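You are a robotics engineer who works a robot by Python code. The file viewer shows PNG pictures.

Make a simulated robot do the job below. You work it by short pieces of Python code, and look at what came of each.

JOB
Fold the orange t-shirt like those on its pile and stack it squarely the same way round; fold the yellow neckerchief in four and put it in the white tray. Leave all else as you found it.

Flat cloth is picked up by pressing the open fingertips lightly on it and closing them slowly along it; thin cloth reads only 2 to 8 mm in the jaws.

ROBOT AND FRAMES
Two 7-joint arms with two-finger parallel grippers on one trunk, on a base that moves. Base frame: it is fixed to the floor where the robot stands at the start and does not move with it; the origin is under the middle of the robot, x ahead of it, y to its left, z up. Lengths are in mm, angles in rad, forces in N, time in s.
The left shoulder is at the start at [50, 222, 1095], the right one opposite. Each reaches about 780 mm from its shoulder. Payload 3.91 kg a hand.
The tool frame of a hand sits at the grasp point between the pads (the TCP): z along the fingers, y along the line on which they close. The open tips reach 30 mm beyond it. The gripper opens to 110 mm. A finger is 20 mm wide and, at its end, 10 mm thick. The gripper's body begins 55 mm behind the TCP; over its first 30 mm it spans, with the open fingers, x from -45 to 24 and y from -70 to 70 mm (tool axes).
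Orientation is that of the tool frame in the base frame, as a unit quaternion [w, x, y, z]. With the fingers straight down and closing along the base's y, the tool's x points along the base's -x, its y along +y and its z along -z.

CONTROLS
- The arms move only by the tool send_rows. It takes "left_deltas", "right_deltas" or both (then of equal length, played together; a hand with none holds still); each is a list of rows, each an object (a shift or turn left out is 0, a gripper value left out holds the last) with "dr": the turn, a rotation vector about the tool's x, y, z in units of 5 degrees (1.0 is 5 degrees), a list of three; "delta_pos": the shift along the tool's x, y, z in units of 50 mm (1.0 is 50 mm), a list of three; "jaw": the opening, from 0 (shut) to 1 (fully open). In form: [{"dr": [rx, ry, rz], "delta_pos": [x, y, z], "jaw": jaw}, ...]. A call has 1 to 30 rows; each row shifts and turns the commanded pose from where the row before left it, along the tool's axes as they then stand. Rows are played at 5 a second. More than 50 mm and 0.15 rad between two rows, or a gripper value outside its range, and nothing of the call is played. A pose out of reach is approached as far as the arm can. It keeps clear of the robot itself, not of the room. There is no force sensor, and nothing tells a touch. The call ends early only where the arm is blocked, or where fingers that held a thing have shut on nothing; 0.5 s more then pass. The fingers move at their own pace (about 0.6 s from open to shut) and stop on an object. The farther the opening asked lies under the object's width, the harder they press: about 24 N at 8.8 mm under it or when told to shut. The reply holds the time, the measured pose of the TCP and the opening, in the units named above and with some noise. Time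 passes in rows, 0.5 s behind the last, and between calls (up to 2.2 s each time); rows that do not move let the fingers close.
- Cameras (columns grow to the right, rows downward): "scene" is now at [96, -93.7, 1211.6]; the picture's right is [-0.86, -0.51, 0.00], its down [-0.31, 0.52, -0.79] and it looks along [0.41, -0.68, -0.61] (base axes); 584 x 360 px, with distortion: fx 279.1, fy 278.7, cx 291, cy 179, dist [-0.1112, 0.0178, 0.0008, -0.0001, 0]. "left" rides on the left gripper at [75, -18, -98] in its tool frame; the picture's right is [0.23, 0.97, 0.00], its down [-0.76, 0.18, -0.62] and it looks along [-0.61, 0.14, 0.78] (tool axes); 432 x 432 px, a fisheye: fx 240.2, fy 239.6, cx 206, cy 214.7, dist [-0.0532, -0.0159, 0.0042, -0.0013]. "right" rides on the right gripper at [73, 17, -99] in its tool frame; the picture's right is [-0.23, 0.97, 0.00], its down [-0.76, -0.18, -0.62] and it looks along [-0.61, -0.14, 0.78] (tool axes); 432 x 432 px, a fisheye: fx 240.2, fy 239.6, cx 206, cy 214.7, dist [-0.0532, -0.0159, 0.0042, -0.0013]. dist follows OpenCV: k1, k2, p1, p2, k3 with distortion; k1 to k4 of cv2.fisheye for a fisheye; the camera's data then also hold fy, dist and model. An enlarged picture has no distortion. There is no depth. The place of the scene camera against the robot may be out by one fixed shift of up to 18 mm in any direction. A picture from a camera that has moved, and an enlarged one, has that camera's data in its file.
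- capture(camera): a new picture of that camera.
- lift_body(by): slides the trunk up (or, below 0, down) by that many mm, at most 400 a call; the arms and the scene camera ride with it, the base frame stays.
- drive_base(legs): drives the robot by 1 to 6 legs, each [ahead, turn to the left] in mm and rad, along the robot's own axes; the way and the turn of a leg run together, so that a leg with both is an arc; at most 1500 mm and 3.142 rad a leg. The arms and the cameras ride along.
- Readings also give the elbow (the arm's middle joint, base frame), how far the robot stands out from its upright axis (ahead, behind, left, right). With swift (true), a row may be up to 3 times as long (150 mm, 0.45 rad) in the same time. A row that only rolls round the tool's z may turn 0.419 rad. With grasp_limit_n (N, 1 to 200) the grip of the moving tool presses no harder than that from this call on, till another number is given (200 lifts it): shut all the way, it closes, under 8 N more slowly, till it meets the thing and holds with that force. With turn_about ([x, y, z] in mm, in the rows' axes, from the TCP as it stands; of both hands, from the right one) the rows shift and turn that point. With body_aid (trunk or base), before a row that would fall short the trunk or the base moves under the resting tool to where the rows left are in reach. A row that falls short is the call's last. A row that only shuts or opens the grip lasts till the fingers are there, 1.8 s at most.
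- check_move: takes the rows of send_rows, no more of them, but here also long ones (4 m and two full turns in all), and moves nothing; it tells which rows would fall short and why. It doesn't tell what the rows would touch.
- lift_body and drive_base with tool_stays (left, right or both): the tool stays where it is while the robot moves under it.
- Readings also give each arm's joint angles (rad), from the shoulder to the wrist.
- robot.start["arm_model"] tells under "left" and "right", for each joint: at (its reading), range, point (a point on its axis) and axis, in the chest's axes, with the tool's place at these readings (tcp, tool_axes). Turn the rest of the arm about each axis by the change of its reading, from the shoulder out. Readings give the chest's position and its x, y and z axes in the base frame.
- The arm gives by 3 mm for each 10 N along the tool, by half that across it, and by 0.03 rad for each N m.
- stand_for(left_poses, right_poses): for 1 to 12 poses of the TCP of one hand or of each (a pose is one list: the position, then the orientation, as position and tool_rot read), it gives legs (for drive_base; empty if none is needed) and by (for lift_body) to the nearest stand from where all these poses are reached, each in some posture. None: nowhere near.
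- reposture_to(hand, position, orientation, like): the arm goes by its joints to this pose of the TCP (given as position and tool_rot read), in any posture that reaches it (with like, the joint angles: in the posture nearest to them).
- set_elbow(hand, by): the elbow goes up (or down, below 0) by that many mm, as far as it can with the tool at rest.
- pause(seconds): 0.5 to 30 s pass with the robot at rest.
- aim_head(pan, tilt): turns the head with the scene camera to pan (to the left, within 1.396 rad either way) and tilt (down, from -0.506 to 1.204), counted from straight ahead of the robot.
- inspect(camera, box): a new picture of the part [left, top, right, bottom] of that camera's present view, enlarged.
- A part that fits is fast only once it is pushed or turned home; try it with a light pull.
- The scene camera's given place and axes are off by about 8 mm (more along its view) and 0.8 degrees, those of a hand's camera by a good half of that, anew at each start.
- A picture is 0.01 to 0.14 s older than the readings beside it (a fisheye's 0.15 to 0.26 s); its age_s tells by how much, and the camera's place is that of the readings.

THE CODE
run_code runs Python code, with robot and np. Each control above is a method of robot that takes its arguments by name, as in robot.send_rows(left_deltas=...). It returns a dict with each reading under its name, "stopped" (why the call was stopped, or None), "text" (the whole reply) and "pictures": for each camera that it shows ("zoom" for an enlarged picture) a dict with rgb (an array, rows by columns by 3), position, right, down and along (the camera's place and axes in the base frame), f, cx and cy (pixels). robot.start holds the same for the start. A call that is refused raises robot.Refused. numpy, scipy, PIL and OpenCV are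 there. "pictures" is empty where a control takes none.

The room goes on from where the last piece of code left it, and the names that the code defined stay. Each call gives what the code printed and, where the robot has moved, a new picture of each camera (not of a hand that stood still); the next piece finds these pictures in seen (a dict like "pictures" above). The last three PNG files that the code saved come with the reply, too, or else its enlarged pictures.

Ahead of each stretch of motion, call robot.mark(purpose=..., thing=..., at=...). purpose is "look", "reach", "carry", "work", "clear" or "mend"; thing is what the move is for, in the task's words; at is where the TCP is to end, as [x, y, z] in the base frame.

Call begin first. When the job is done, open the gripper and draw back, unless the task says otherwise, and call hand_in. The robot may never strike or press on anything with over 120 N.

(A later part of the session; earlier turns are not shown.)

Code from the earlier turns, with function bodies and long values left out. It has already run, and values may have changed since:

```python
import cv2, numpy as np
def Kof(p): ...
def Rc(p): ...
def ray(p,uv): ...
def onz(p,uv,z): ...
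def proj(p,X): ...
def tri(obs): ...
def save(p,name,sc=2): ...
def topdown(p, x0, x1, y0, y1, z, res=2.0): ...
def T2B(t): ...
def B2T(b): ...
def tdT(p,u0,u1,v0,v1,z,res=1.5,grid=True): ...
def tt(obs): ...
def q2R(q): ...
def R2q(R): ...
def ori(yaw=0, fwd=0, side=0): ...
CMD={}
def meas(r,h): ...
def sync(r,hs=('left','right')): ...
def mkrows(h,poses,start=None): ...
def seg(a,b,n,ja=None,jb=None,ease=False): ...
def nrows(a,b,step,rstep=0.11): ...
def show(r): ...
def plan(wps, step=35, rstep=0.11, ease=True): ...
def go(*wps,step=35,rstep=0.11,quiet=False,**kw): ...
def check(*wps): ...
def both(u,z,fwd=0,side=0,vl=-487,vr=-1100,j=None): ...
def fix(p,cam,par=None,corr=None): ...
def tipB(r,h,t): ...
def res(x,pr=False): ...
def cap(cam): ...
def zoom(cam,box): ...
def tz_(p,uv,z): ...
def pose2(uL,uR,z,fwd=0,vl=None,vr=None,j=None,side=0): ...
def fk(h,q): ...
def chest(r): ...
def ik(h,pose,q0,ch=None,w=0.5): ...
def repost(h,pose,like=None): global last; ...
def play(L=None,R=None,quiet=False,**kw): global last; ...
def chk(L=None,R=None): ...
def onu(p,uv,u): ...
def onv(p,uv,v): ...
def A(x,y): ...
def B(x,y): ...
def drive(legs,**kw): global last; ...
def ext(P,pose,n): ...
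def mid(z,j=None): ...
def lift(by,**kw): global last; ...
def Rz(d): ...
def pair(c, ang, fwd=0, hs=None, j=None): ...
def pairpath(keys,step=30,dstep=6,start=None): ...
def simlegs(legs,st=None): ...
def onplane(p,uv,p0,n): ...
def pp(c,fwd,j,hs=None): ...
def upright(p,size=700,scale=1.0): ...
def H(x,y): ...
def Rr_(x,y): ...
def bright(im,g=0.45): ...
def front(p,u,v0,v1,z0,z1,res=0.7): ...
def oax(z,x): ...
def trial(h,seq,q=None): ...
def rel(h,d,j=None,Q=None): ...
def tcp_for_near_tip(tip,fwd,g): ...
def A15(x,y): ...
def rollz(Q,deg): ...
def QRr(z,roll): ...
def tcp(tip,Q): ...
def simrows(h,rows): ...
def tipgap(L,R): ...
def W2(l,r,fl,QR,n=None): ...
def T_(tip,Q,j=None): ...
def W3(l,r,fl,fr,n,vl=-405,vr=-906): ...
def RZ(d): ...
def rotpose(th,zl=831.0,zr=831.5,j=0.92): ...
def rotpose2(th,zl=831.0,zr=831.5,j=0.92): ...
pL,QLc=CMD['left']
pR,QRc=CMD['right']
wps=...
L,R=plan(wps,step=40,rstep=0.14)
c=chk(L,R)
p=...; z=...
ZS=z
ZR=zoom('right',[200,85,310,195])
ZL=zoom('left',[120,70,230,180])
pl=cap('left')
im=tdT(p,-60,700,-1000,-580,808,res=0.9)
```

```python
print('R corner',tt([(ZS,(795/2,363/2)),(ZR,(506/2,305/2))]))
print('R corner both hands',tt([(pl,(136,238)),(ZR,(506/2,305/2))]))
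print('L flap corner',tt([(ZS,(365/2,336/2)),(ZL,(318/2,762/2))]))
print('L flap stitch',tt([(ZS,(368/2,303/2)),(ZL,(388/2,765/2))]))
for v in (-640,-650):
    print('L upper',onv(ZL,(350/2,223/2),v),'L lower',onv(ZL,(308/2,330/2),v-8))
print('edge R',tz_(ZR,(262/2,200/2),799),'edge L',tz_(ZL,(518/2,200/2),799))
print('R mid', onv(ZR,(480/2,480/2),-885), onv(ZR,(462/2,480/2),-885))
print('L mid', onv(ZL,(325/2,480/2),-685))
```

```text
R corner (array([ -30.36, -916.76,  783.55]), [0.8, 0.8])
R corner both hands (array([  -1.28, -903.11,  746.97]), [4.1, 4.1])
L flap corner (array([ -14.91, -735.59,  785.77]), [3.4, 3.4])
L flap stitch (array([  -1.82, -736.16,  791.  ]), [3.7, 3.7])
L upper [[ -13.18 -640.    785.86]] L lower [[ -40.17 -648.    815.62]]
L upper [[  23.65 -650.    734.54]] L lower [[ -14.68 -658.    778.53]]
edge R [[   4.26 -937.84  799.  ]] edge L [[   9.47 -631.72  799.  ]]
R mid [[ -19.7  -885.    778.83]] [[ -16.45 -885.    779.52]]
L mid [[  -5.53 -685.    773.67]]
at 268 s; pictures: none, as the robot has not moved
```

```python
FG=78
wps=[dict(left=T_([-62,-668,797],ori(-90,FG),0.6),right=T_([-62,-901,797],ori(90,FG),0.6)),
     dict(left=T_([-3,-668,794],ori(-90,FG),0.6),right=T_([-4,-901,794],ori(90,FG),0.6),n=3)]
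L,R=plan(wps,step=30,rstep=0.11); print(len(L)); c=chk(L,R)
print(np.round([x[0]+30*x[1][:,2]+33*x[1][:,1] for x in R])); print(np.round([x[0]+30*x[1][:,2]-33*x[1][:,1] for x in R]))
if 'every row' in c['text']:
    robot.mark(purpose='reach',thing='orange t-shirt',at=[float(x) for x in T2B(R[-1][0])])
    r=play(L,R)
    ZR=zoom('right',[130,100,310,280]); save(ZR,'zr.png',2)
    ZL=zoom('left',[120,100,300,280]); save(ZL,'zl.png',2)
```

```text
9
every row is in reach
[[ -83. -913.  873.]
 [ -80. -911.  851.]
 [ -77. -908.  829.]
 [ -74. -906.  807.]
 [ -71. -903.  786.]
 [ -69. -901.  765.]
 [ -50. -901.  764.]
 [ -30. -901.  763.]
 [ -11. -901.  762.]]
[[ -41. -913.  924.]
 [ -43. -911.  905.]
 [ -46. -908.  887.]
 [ -49. -906.  868.]
 [ -52. -903.  849.]
 [ -55. -901.  829.]
 [ -36. -901.  828.]
 [ -16. -901.  827.]
 [   3. -901.  826.]]
NOTE ["left joints allow a turn about the tool's z of: [4.014, -2.793]", "right joints allow a turn about the tool's z of: [2.967, -4.014]"]
left at [ -32.27 -667.63  799.7 ] err [ 0.08  0.37 -0.54] rot err 0.005 gap 65.9 q [0.944, 0.463, -2.098, 1.58, -0.595, -1.435, 0.665] elbow [-235.06 -453.24 1031.  ]
right at [ -34.13 -901.35  800.5 ] err [-0.79 -0.35  0.26] rot err 0.002 gap 66.3 q [0.545, 0.51, -1.529, 1.569, -0.874, -1.196, 0.361] elbow [ -312.76 -1142.09   969.  ]
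t 270.6 base [-500.66 -792.2 ] hd -0.001 chest [-501.97 -791.84 1199.6 ] stopped None
at 271 s; pictures: scene, right, left, zr.png, zl.png
```

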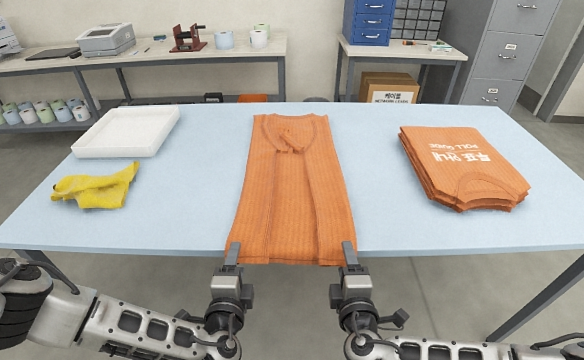

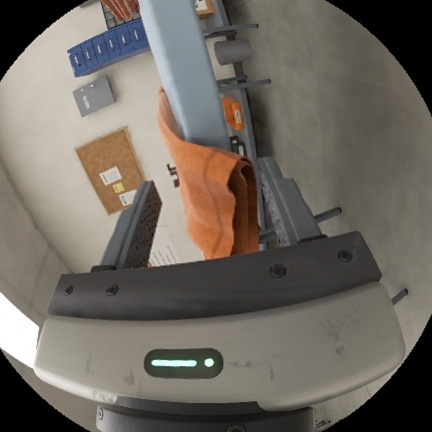

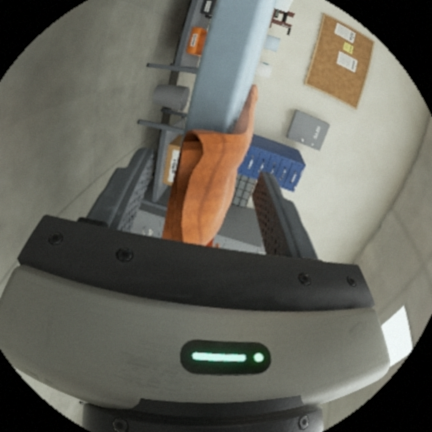

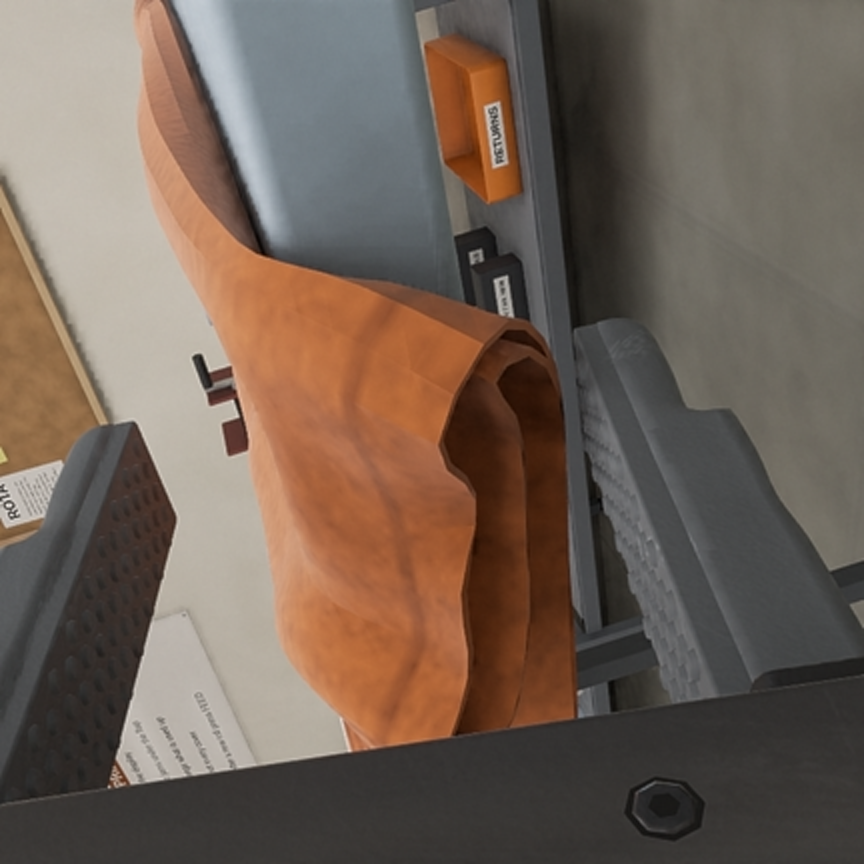

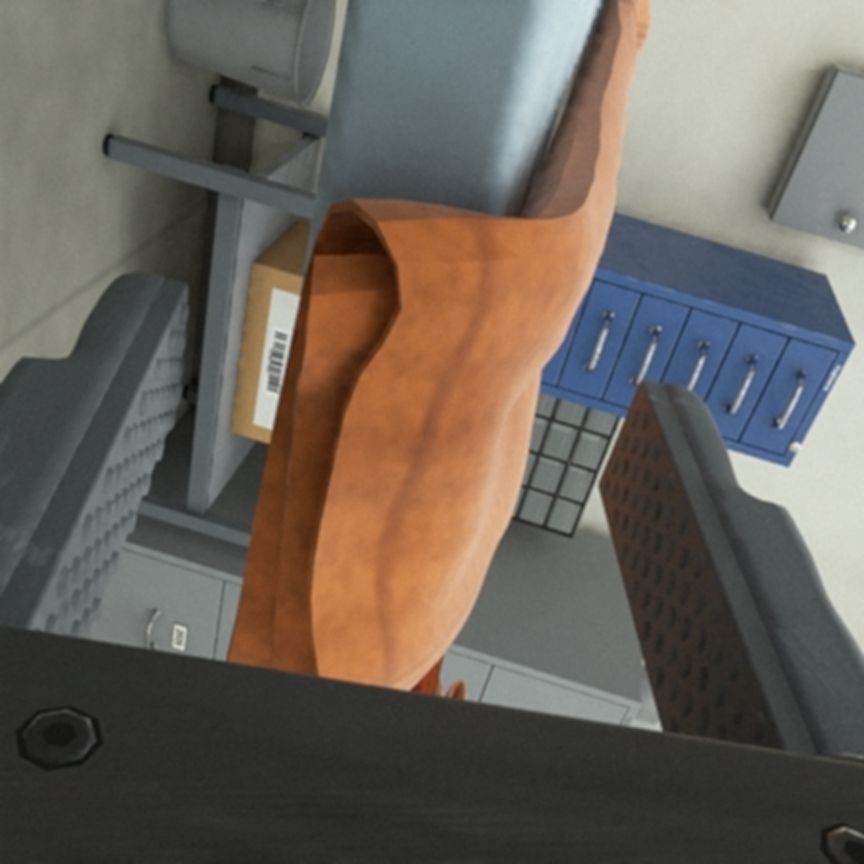

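```python
FG=86
wps=[dict(left=T_([0,-668,795],ori(-90,FG),0.6),right=T_([-1,-901,794],ori(90,FG),0.6),n=2),
     dict(left=T_([0,-668,802],ori(-90,FG),0.0),right=T_([-1,-901,801],ori(90,FG),0.0),n=6),
     dict(left=T_([0,-668,802],ori(-90,FG),0.0),right=T_([-1,-901,801],ori(90,FG),0.0),n=1)]
L,R=plan(wps,ease=False); print(len(L)); c=chk(L,R)
if 'every row' in c['text']:
    r=play(L,R)
    ZR=zoom('right',[130,100,310,280]); save(ZR,'zr.png',2)
    ZL=zoom('left',[120,100,300,280]); save(ZL,'zl.png',2)
    p=cap('scene')
    z=zoom('scene',[200,100,400,300]); save(z,'z1.png',2)
```

```text
9
every row is in reach
NOTE ["left joints allow a turn about the tool's z of: [4.014, -2.443]", "right joints allow a turn about the tool's z of: [2.618, -4.014]"]
left at [ -30.37 -668.41  803.9 ] err [-0.44 -0.41 -0.19] rot err 0.004 gap 6.4 q [0.899, 0.424, -2.105, 1.485, -0.721, -1.508, 0.724] elbow [-239.72 -463.55 1018.  ]
right at [ -31.68 -901.07  803.4 ] err [-0.75 -0.07  0.31] rot err 0.005 gap 7.5 q [0.525, 0.471, -1.545, 1.468, -1.054, -1.237, 0.482] elbow [ -314.42 -1132.02   963.  ]
t 272.6 base [-500.66 -792.2 ] hd -0.001 chest [-502.16 -791.91 1199.6 ] stopped None
at 273 s; pictures: scene, right, left, zr.png, zl.png, z1.png
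```

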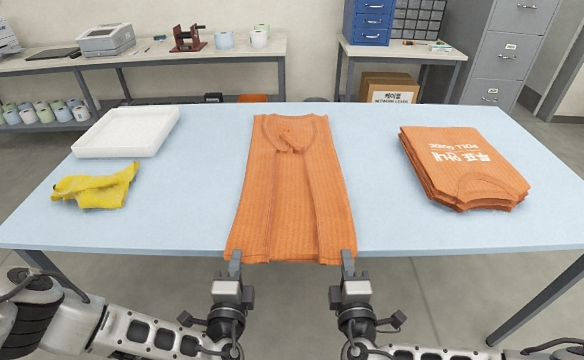

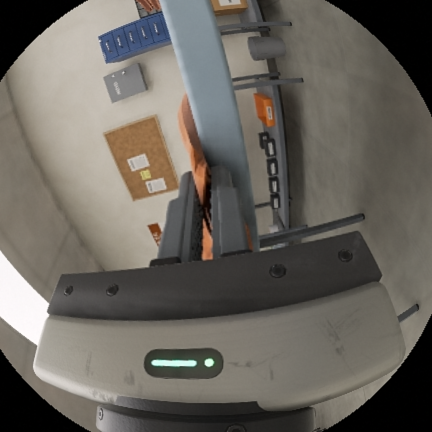

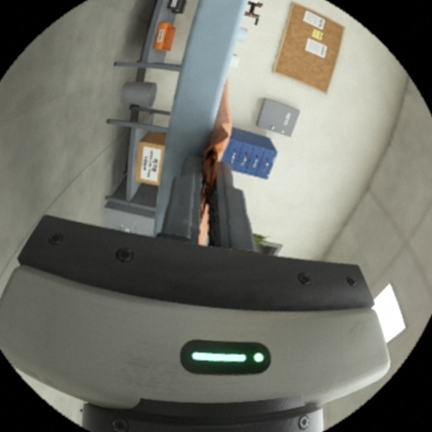

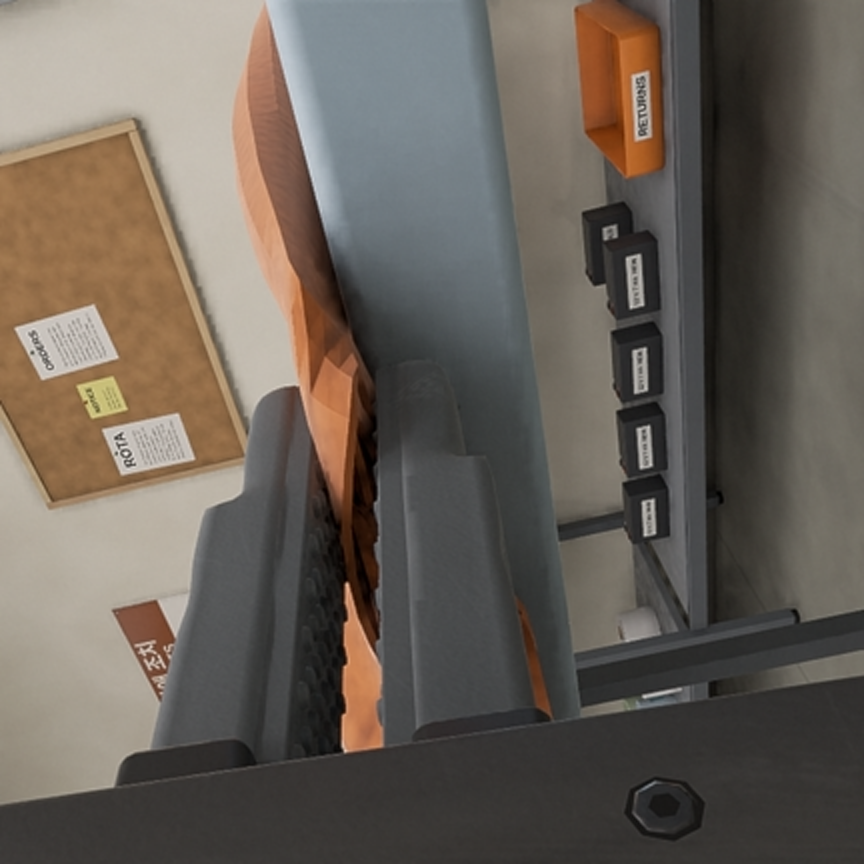

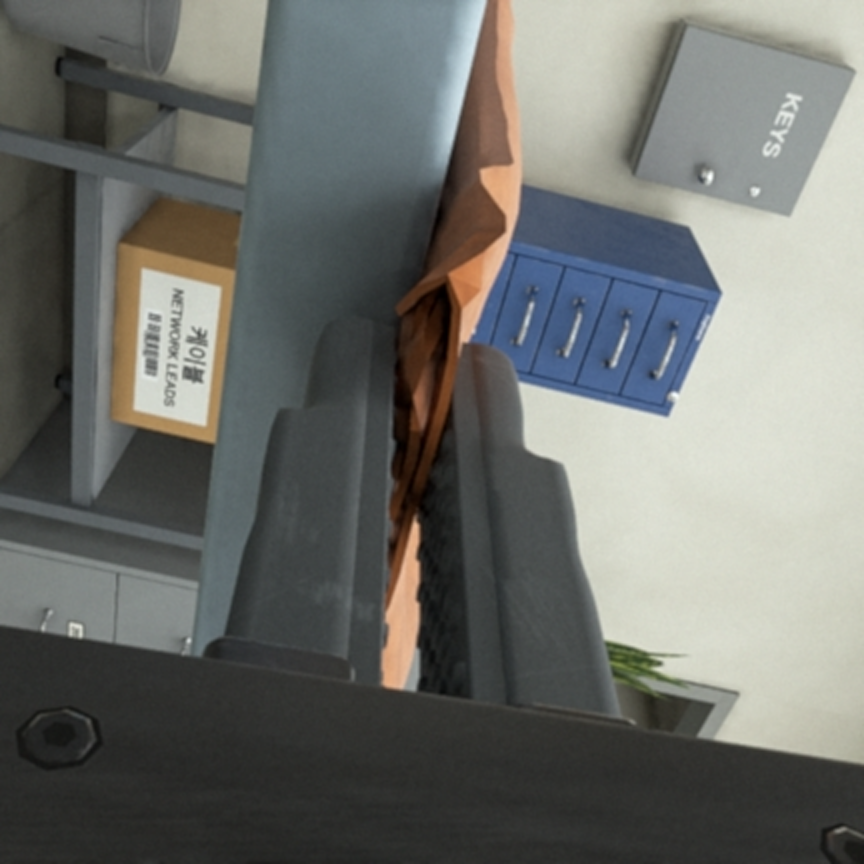

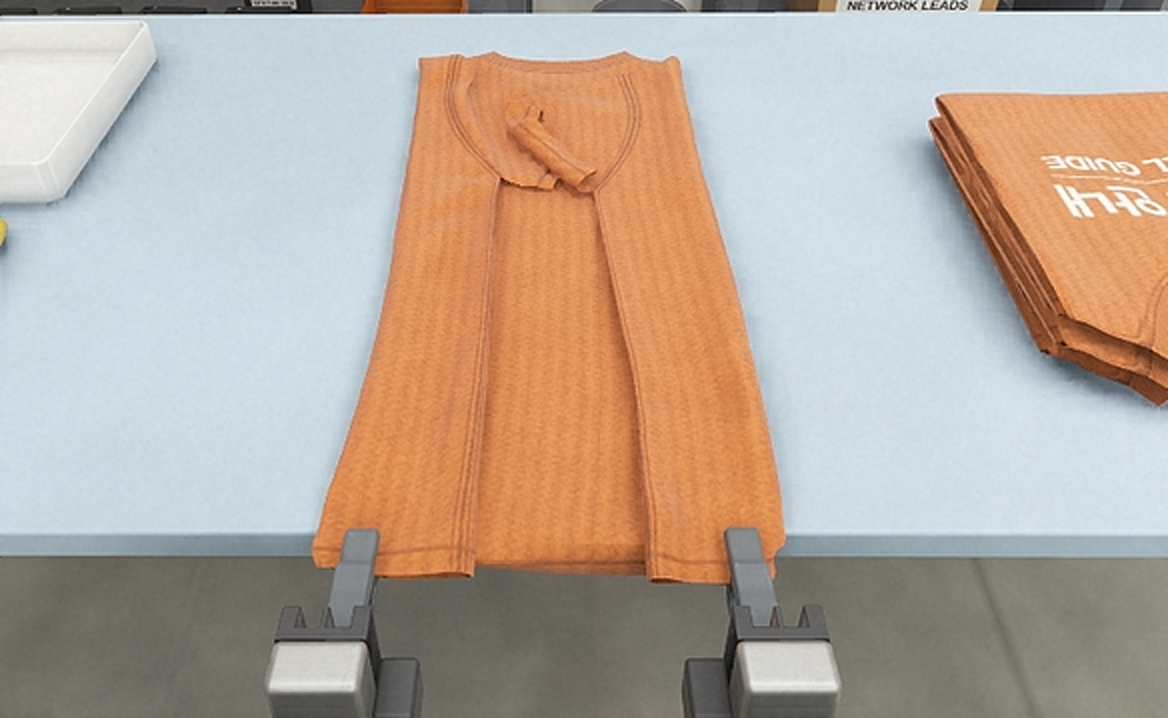

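```python
VL,VR=-669,-901
def W4(u,h,f,n=None,j=None,vl=None,vr=None):
    d=dict(left=T_([u,VL if vl is None else vl,800+h],ori(-90,f),j),right=T_([u,VR if vr is None else vr,800+h],ori(90,f),j))
    if n: d['n']=n
    return d
wps=[W4(-10,30,80,2),W4(-30,130,62,4),W4(-42,240,48,4),W4(-48,305,43,3),W4(-50,330,42,2)]
L,R=plan(wps,ease=False); print(len(L)); c=chk(L,R)
if 'every row' in c['text']:
    robot.mark(purpose='work',thing='orange t-shirt',at=[float(x) for x in T2B(R[-1][0])])
    r=play(L,R)
    p=cap('scene'); save(p,'s.png',2)
    pr=cap('right'); pl=cap('left'); save(pr,'r.png',2); save(pl,'l.png',2)
```

```text
15
every row is in reach
NOTE ["left joints allow a turn about the tool's z of: [2.967, -3.316]", "right joints allow a turn about the tool's z of: [3.316, -2.967]"]
left at [ -69.9  -669.01 1152.6 ] err [ 0.17 -0.01  0.31] rot err 0.003 gap 6.0 q [1.784, 0.735, -1.421, 2.248, 1.143, -1.649, -0.099] elbow [-223.16 -385.68 1252.  ]
right at [ -71.1  -900.56 1152.7 ] err [-1.02  0.44  0.41] rot err 0.002 gap 7.0 q [1.429, 0.579, -1.052, 2.231, 0.958, -1.932, -0.232] elbow [ -195.79 -1163.13  1173.  ]
t 276.2 base [-500.66 -792.2 ] hd -0.001 chest [-501.93 -791.93 1199.6 ] stopped None
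at 277 s; pictures: scene, right, left, s.png, r.png, l.png
```

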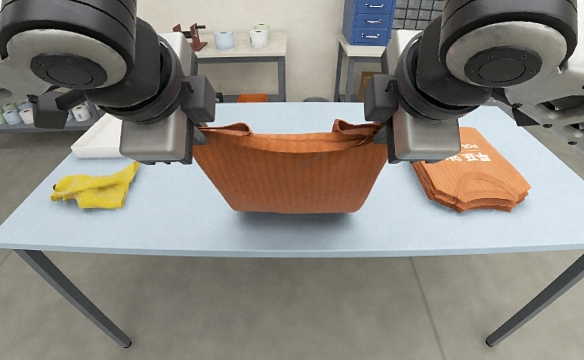

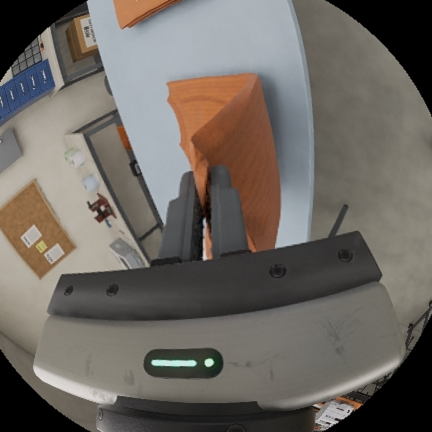

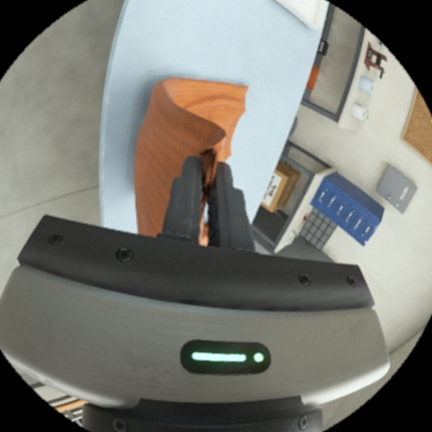

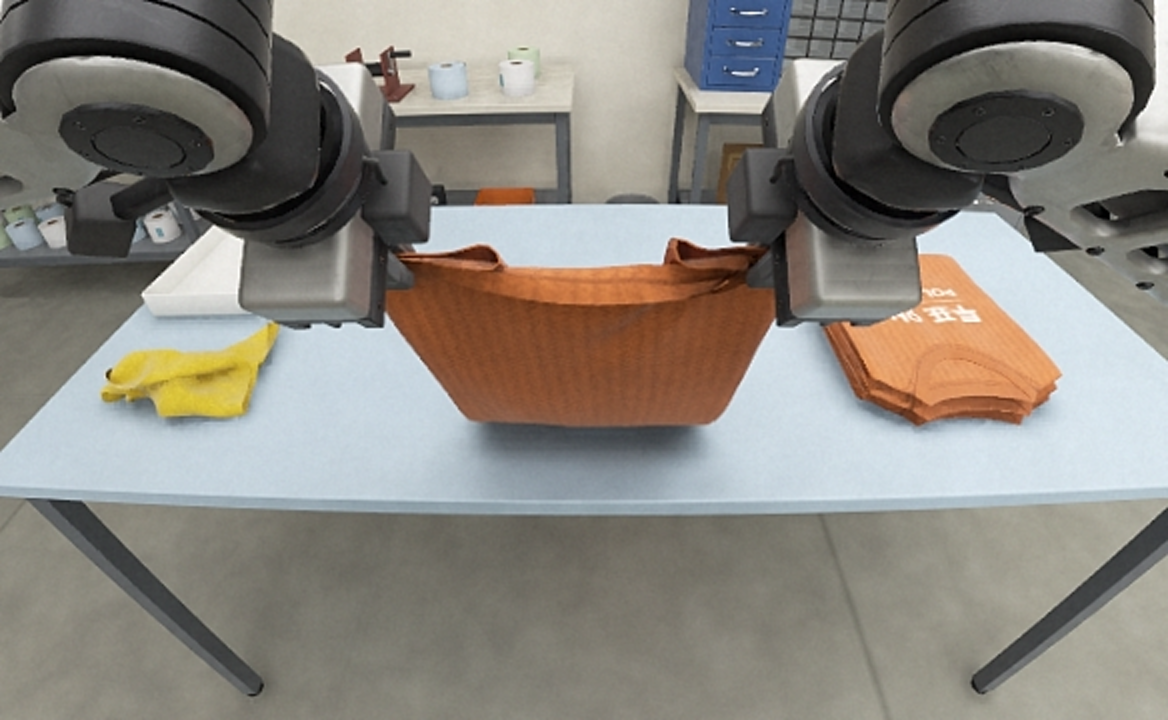

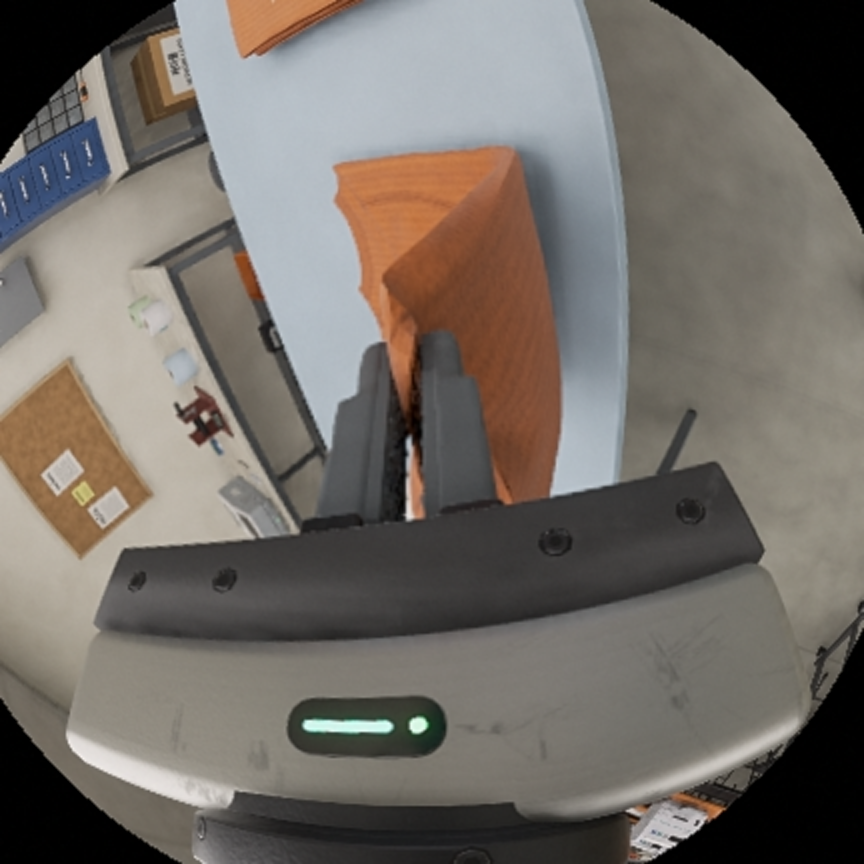

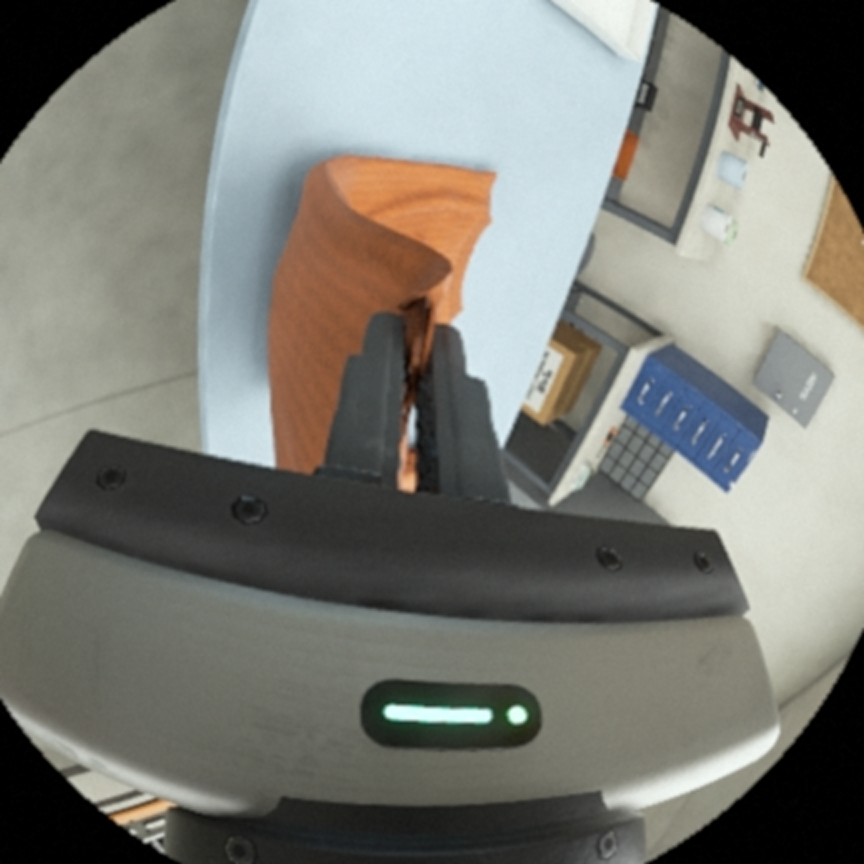

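```python
print('R sh',tz_(pr,(333/2,165/2),812),'R tip',tz_(pr,(335/2,200/2),803),'L tip',tz_(pr,(361/2,290/2),803))
print('L sh',tz_(pl,(497/2,173/2),815),'L tip',tz_(pl,(493/2,220/2),803),'R tip',tz_(pl,(464/2,310/2),803))
print(tt([(pr,(335/2,200/2)),(pl,(464/2,310/2))]), tt([(pr,(361/2,290/2)),(pl,(493/2,220/2))]))
im=tdT(pr,0,520,-1250,-580,808,res=0.9); save(im,'tr.png',1)
im=tdT(pl,0,520,-1000,-330,808,res=0.9); save(im,'tl.png',1)
```

```text
R sh [[ 374.51 -932.55  812.  ]] R tip [[ 404.93 -878.07  803.  ]] L tip [[ 408.31 -728.99  803.  ]]
L sh [[ 380.83 -644.62  815.  ]] L tip [[ 419.87 -719.35  803.  ]] R tip [[ 417.23 -872.13  803.  ]]
(array([ 421.82, -875.43,  795.06]), [3.7, 3.7]) (array([ 427.45, -721.39,  793.19]), [3.5, 3.5])
at 277 s; pictures: tr.png, tl.png
```

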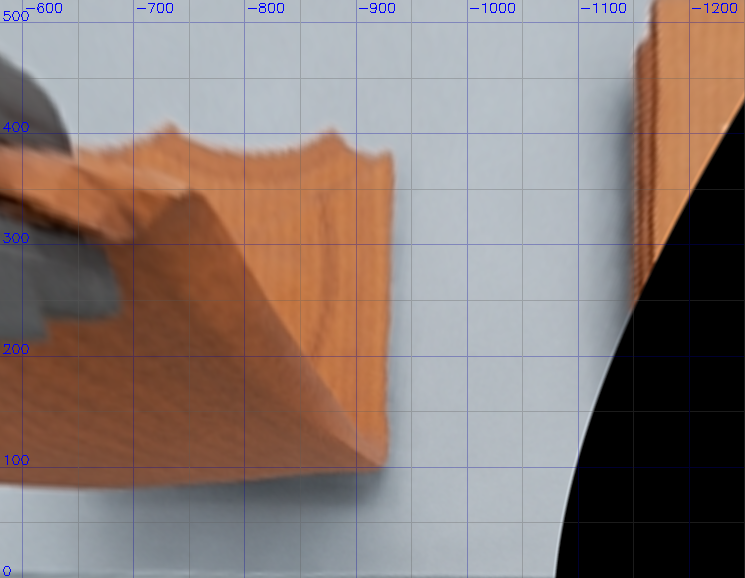

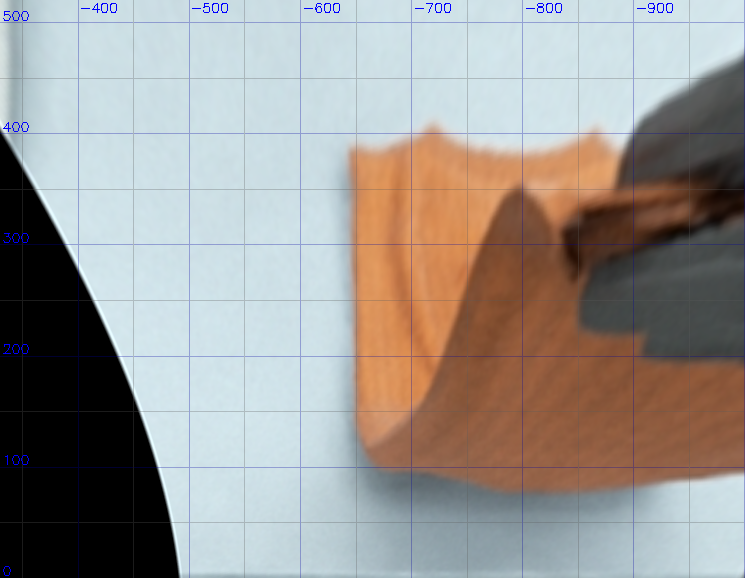

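```python
VL,VR=-671,-903
wps=[W4(-25,325,40,1),W4(50,295,35,3),W4(110,240,30,3),W4(160,192,25,3)]
L,R=plan(wps,ease=False); print(len(L)); c=chk(L,R)
if 'every row' in c['text']:
    robot.mark(purpose='work',thing='orange t-shirt',at=[float(x) for x in T2B(tcp([339,VR,825],ori(90,10)))])
    r=play(L,R)
    r=drive([[252,0]],tool_stays='both')
    p=cap('scene'); save(p,'s.png',2)
    print(CMD)
```

```text
10
every row is in reach
NOTE ["left joints allow a turn about the tool's z of: [2.094, -4.538]", "right joints allow a turn about the tool's z of: [4.538, -2.094]"]
left at [ 147.63 -670.47 1018.5 ] err [ 0.31  0.53 -0.69] rot err 0.003 gap 5.1 q [1.531, 0.319, -1.517, 1.037, 1.222, -1.26, -0.808] elbow [-162.52 -495.33 1188.  ]
right at [ 146.91 -902.69 1019.8 ] err [-0.41  0.31  0.61] rot err 0.005 gap 6.8 q [1.412, 0.264, -1.267, 1.018, 1.014, -1.377, -0.857] elbow [ -163.22 -1073.87  1158.  ]
t 279.5 base [-500.66 -792.2 ] hd -0.001 chest [-501.84 -791.9  1198.3 ] stopped None
left at [ 150.78 -670.03 1018.7 ] err [0. 0. 0.] rot err 0.000 gap 5.1 q [1.524, 0.745, -1.555, 2.264, 1.098, -1.557, -0.049] elbow [  35.62 -383.11 1189.  ]
right at [ 150.1  -901.81 1019.8 ] err [0. 0. 0.] rot err 0.000 gap 6.8 q [1.23, 0.651, -1.246, 2.246, 0.979, -1.785, -0.148] elbow [   38.45 -1180.51  1123.  ]
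t 285.3 base [-245.29 -795.62] hd -0.003 chest [-246.65 -792.29 1199.5 ] stopped None
{'left': (array([ 150.78, -670.03, 1018.7 ]), array([[-0.  ,  0.91,  0.42],
       [ 1.  ,  0.  ,  0.  ],
       [-0.  ,  0.42, -0.91]])), 'right': (array([ 150.1 , -901.81, 1019.8 ]), array([[ 0.  , -0.91,  0.42],
       [-1.  , -0.  , -0.  ],
       [ 0.  , -0.42, -0.91]]))}
at 285 s; pictures: scene, right, left, s.png
```

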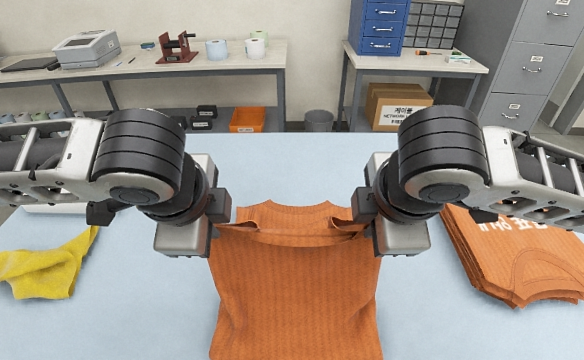

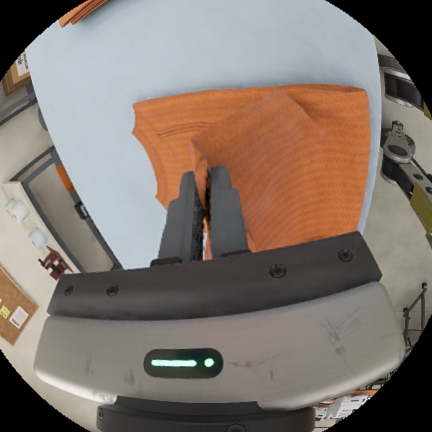

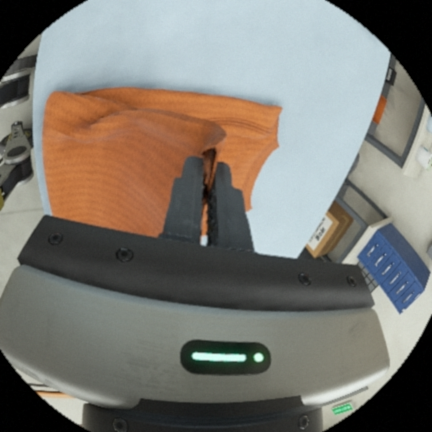

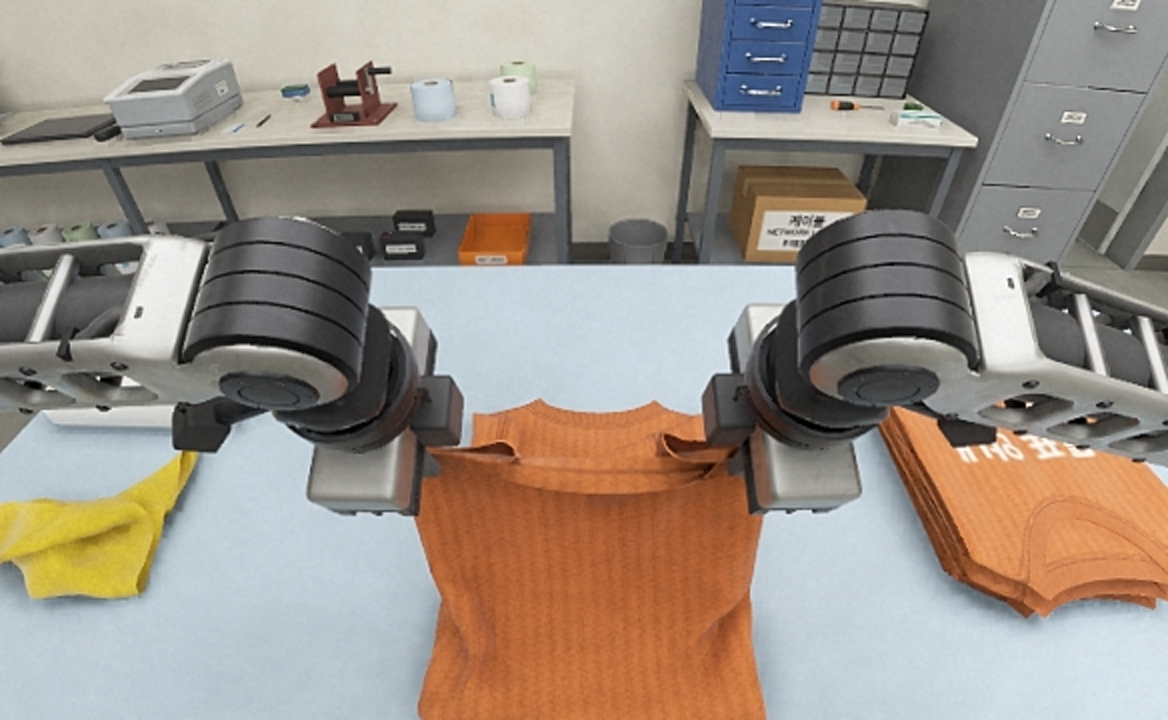

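```python
pr=cap('right'); pl=cap('left')
print('scene tips',tz_(p,(540/2,399/2),803),tz_(p,(657/2,401/2),803),'sh L',tz_(p,(474/2,413/2),815))
print('R: sh',tz_(pr,(133,104),812),'tip',tz_(pr,(132,133),803),'fold corner',tz_(pr,(366,89),812),'fold',tz_(pr,(370,170),812))
print('L: sh',tz_(pl,(282,108),815),'tip',tz_(pl,(278,146),803),'fold corner',tz_(pl,(48,94),812),'fold',tz_(pl,(43,160),812))
im=tdT(pr,-20,480,-1000,-580,810,res=0.7); save(im,'tr.png',1)
im=tdT(pl,-20,480,-1000,-580,810,res=0.7); save(im,'tl.png',1)
```

```text
scene tips [[ 419.1  -729.16  803.  ]] [[ 414.13 -881.33  803.  ]] sh L [[ 381.88 -649.62  815.  ]]
R: sh [[ 375.45 -933.29  812.  ]] tip [[ 410.54 -877.99  803.  ]] fold corner [[  32.36 -932.32  812.  ]] fold [[  22.49 -821.81  812.  ]]
L: sh [[ 380.07 -646.25  815.  ]] tip [[ 415.54 -722.61  803.  ]] fold corner [[  34.12 -652.1   812.  ]] fold [[  25.13 -741.33  812.  ]]
at 285 s; pictures: tr.png, tl.png
```

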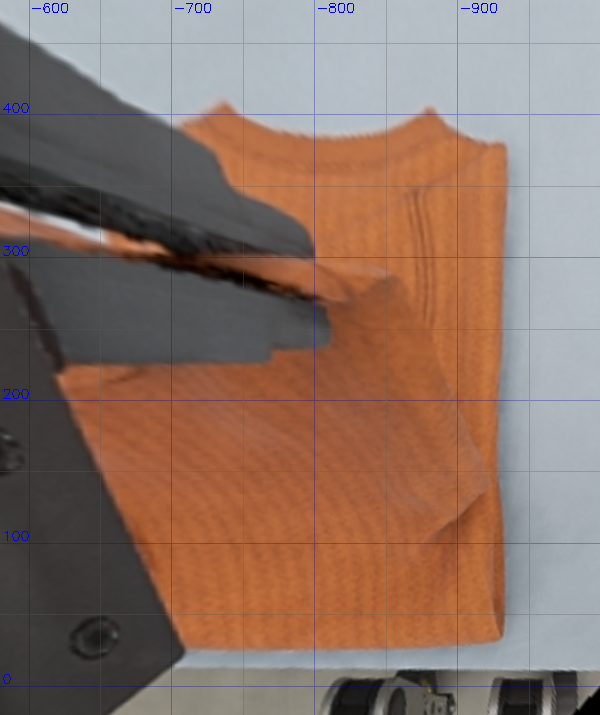

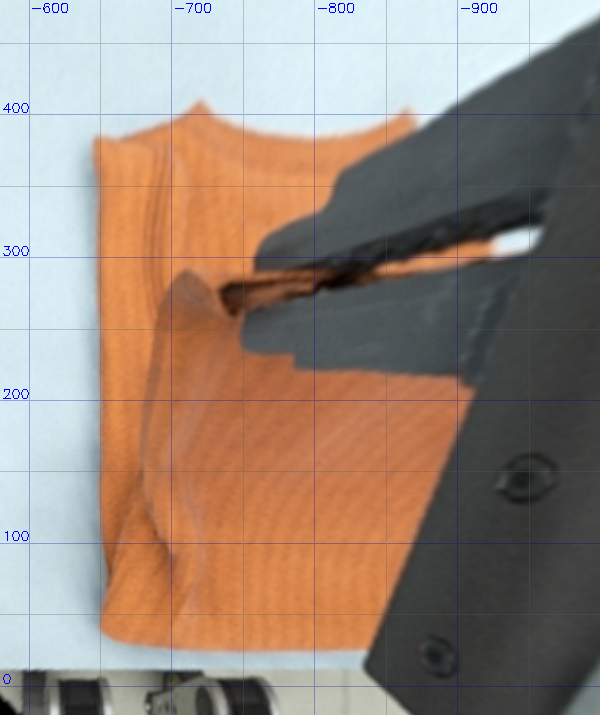

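```python
VL,VR=-672,-904
wps=[W4(203,213,22,3)]
L,R=plan(wps,ease=False); c=chk(L,R)
if 'every row' in c['text']:
    r=play(L,R)
    pr=cap('right'); pl=cap('left')
    im1=tdT(pr,-20,480,-1000,-580,810,res=0.7); im2=tdT(pl,-20,480,-1000,-580,810,res=0.7)
    save(np.hstack([np.array(im2),np.array(im1)]),'t.png',1)
```

```text
every row is in reach
NOTE ["left joints allow a turn about the tool's z of: [2.793, -3.491]", "right joints allow a turn about the tool's z of: [3.316, -2.793]"]
left at [ 191.3  -672.05 1040.8 ] err [-0.46 -0.05 -0.02] rot err 0.004 gap 5.1 q [1.566, 0.698, -1.503, 2.072, 1.218, -1.552, -0.202] elbow [  43.95 -393.86 1199.  ]
right at [ 191.27 -904.12 1041.5 ] err [-0.49 -0.12  0.68] rot err 0.005 gap 6.8 q [1.292, 0.62, -1.19, 2.056, 1.084, -1.77, -0.29] elbow [   48.26 -1172.53  1137.  ]
t 286.5 base [-245.29 -795.62] hd -0.003 chest [-247.04 -792.11 1199.5 ] stopped None
at 287 s; pictures: scene, right, left, t.png
```

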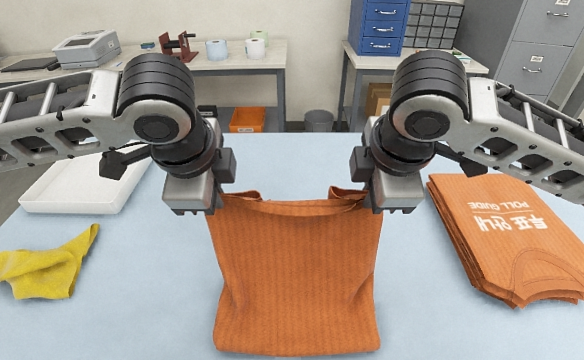

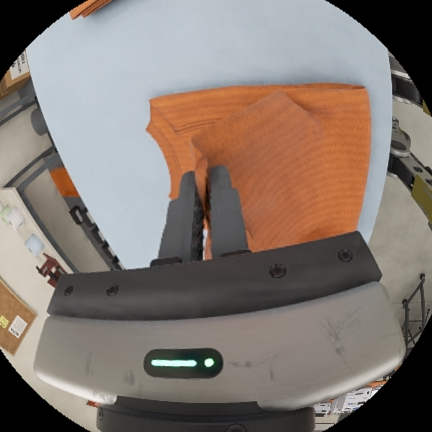

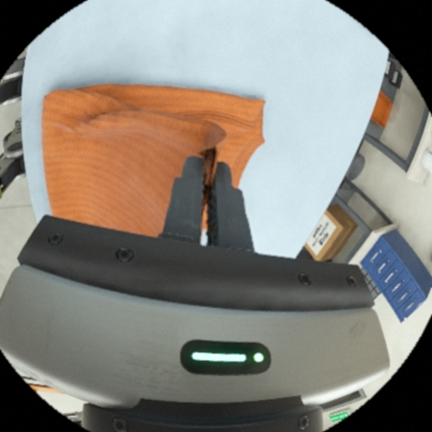

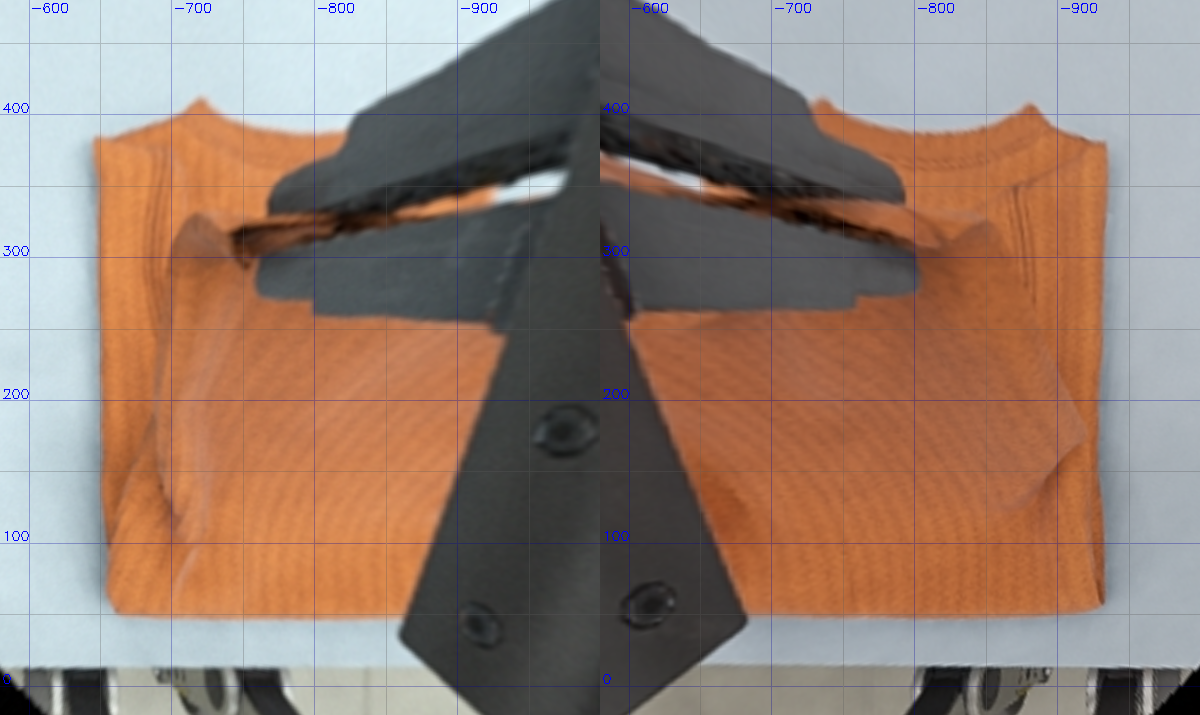

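```python
VL,VR=-672,-905
wps=[W4(262,150,17,3),W4(306,90,11,3),W4(331,47,6,2),W4(340,25,3,2)]
L,R=plan(wps,ease=False); c=chk(L,R)
if 'every row' in c['text']:
    r=play(L,R)
    p=cap('scene'); pr=cap('right'); pl=cap('left')
    zz=zoom('scene',[180,170,420,360]); save(zz,'s.png',2)
    im=tdT(p,20,480,-1000,-580,815,res=0.7); save(im,'t.png',1)
```

```text
every row is in reach
NOTE ["left joints allow a turn about the tool's z of: [1.92, -4.014]", "right joints allow a turn about the tool's z of: [4.189, -1.92]"]
left at [ 337.4  -672.26  855.6 ] err [-1.03 -0.26  0.64] rot err 0.009 gap 5.1 q [1.279, 0.211, -1.559, 0.803, 1.367, -1.288, -0.955] elbow [  85.91 -527.67 1115.  ]
right at [ 337.69 -904.63  855.2 ] err [-0.74  0.37  0.24] rot err 0.005 gap 6.7 q [1.175, 0.164, -1.278, 0.77, 1.112, -1.395, -0.995] elbow [   78.99 -1044.42  1090.  ]
t 289.7 base [-245.29 -795.62] hd -0.003 chest [-247.19 -792.28 1199.1 ] stopped None
at 290 s; pictures: scene, right, left, s.png, t.png
```

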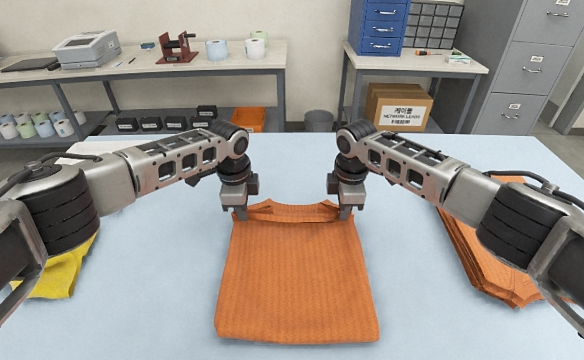

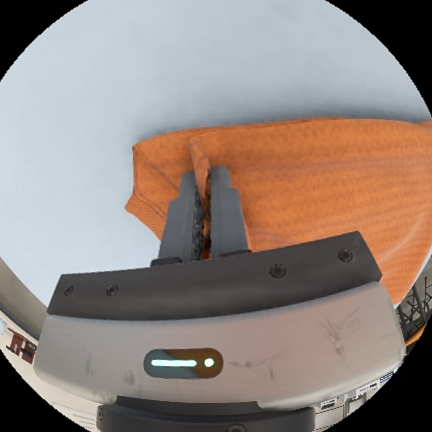

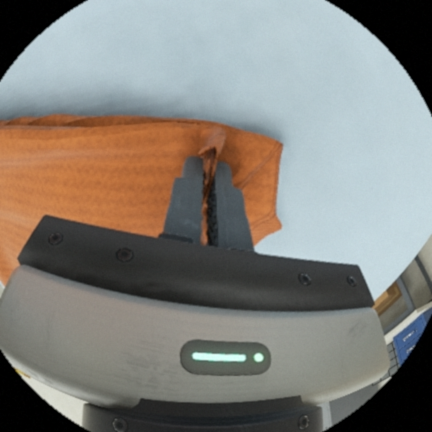

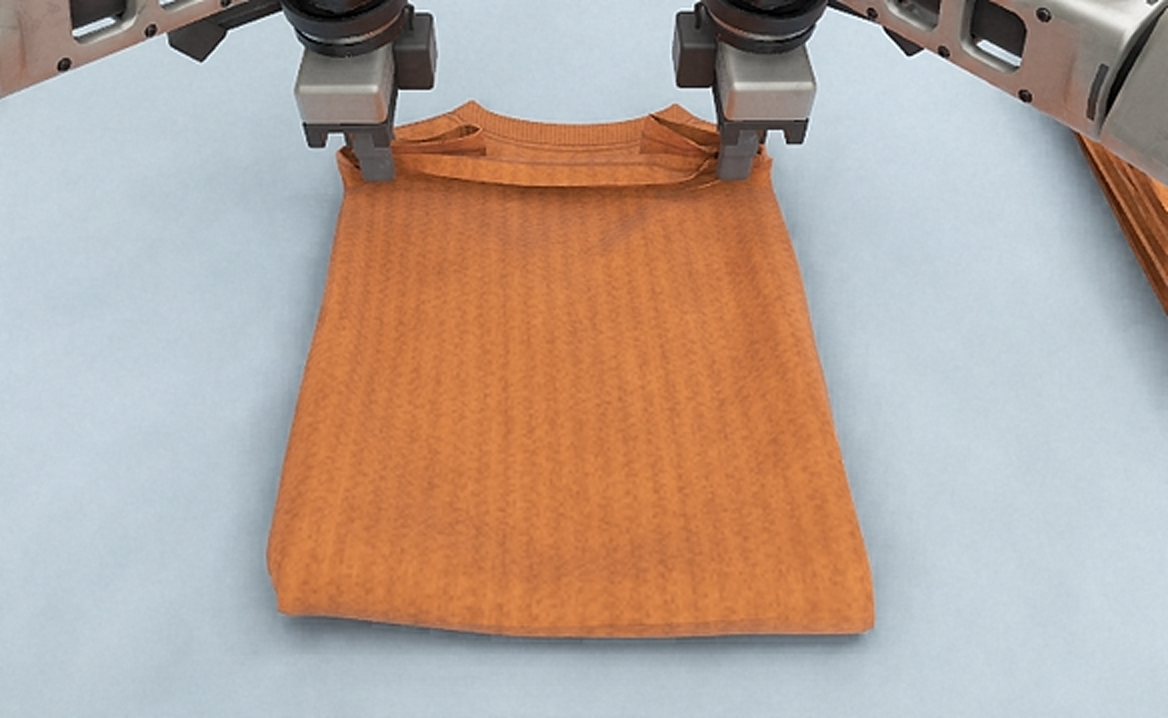

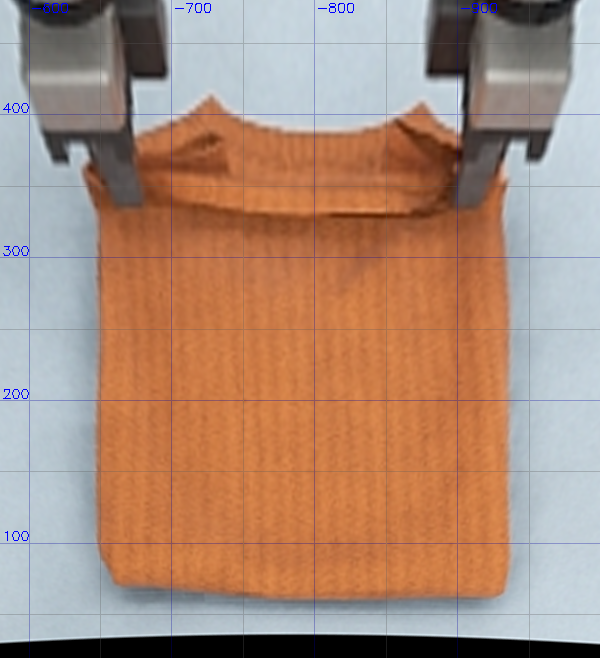

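```python
wps=[W4(345,24,3,2,0.22),W4(378,27,10,3,0.24),W4(398,44,14,1,0.3),
     dict(left=([372,-664,885],ori(-68,6),0.42),right=([372,-917,885],ori(68,6),0.42),n=3)]
L,R=plan(wps,ease=False); c=chk(L,R)
print(ori(-45,0), ori(45,0))
if 'every row' in c['text']:
    robot.mark(purpose='clear',thing='orange t-shirt',at=[float(x) for x in T2B(R[-1][0])])
    r=play(L,R)
    p=cap('scene'); pr=cap('right'); pl=cap('left')
    zz=zoom('scene',[210,170,390,280]); save(zz,'s.png',2)
    ZR=zoom('right',[110,80,310,280]); save(ZR,'zr.png',2)
    ZL=zoom('left',[110,80,310,280]); save(ZL,'zl.png',2)
```

```text
every row is in reach
[[-0.71  0.71  0.  ]
 [ 0.71  0.71  0.  ]
 [ 0.    0.   -1.  ]] [[-0.71 -0.71  0.  ]
 [-0.71  0.71  0.  ]
 [ 0.    0.   -1.  ]]
NOTE ["left joints allow a turn about the tool's z of: [2.269, -3.665]", "right joints allow a turn about the tool's z of: [3.84, -2.269]"]
left at [ 371.89 -664.26  885.7 ] err [-0.11 -0.26  0.7 ] rot err 0.005 gap 46.2 q [1.319, 0.138, -1.48, 0.616, 1.332, -1.306, -0.691] elbow [  91.81 -548.95 1127.  ]
right at [ 371.24 -916.77  885.  ] err [-0.76  0.23  0.  ] rot err 0.006 gap 46.2 q [1.237, 0.105, -1.197, 0.602, 1.068, -1.386, -0.726] elbow [   86.56 -1027.66  1109.  ]
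t 292.0 base [-245.29 -795.62] hd -0.003 chest [-246.91 -792.17 1199.1 ] stopped None
at 292 s; pictures: scene, right, left, s.png, zr.png, zl.png
```

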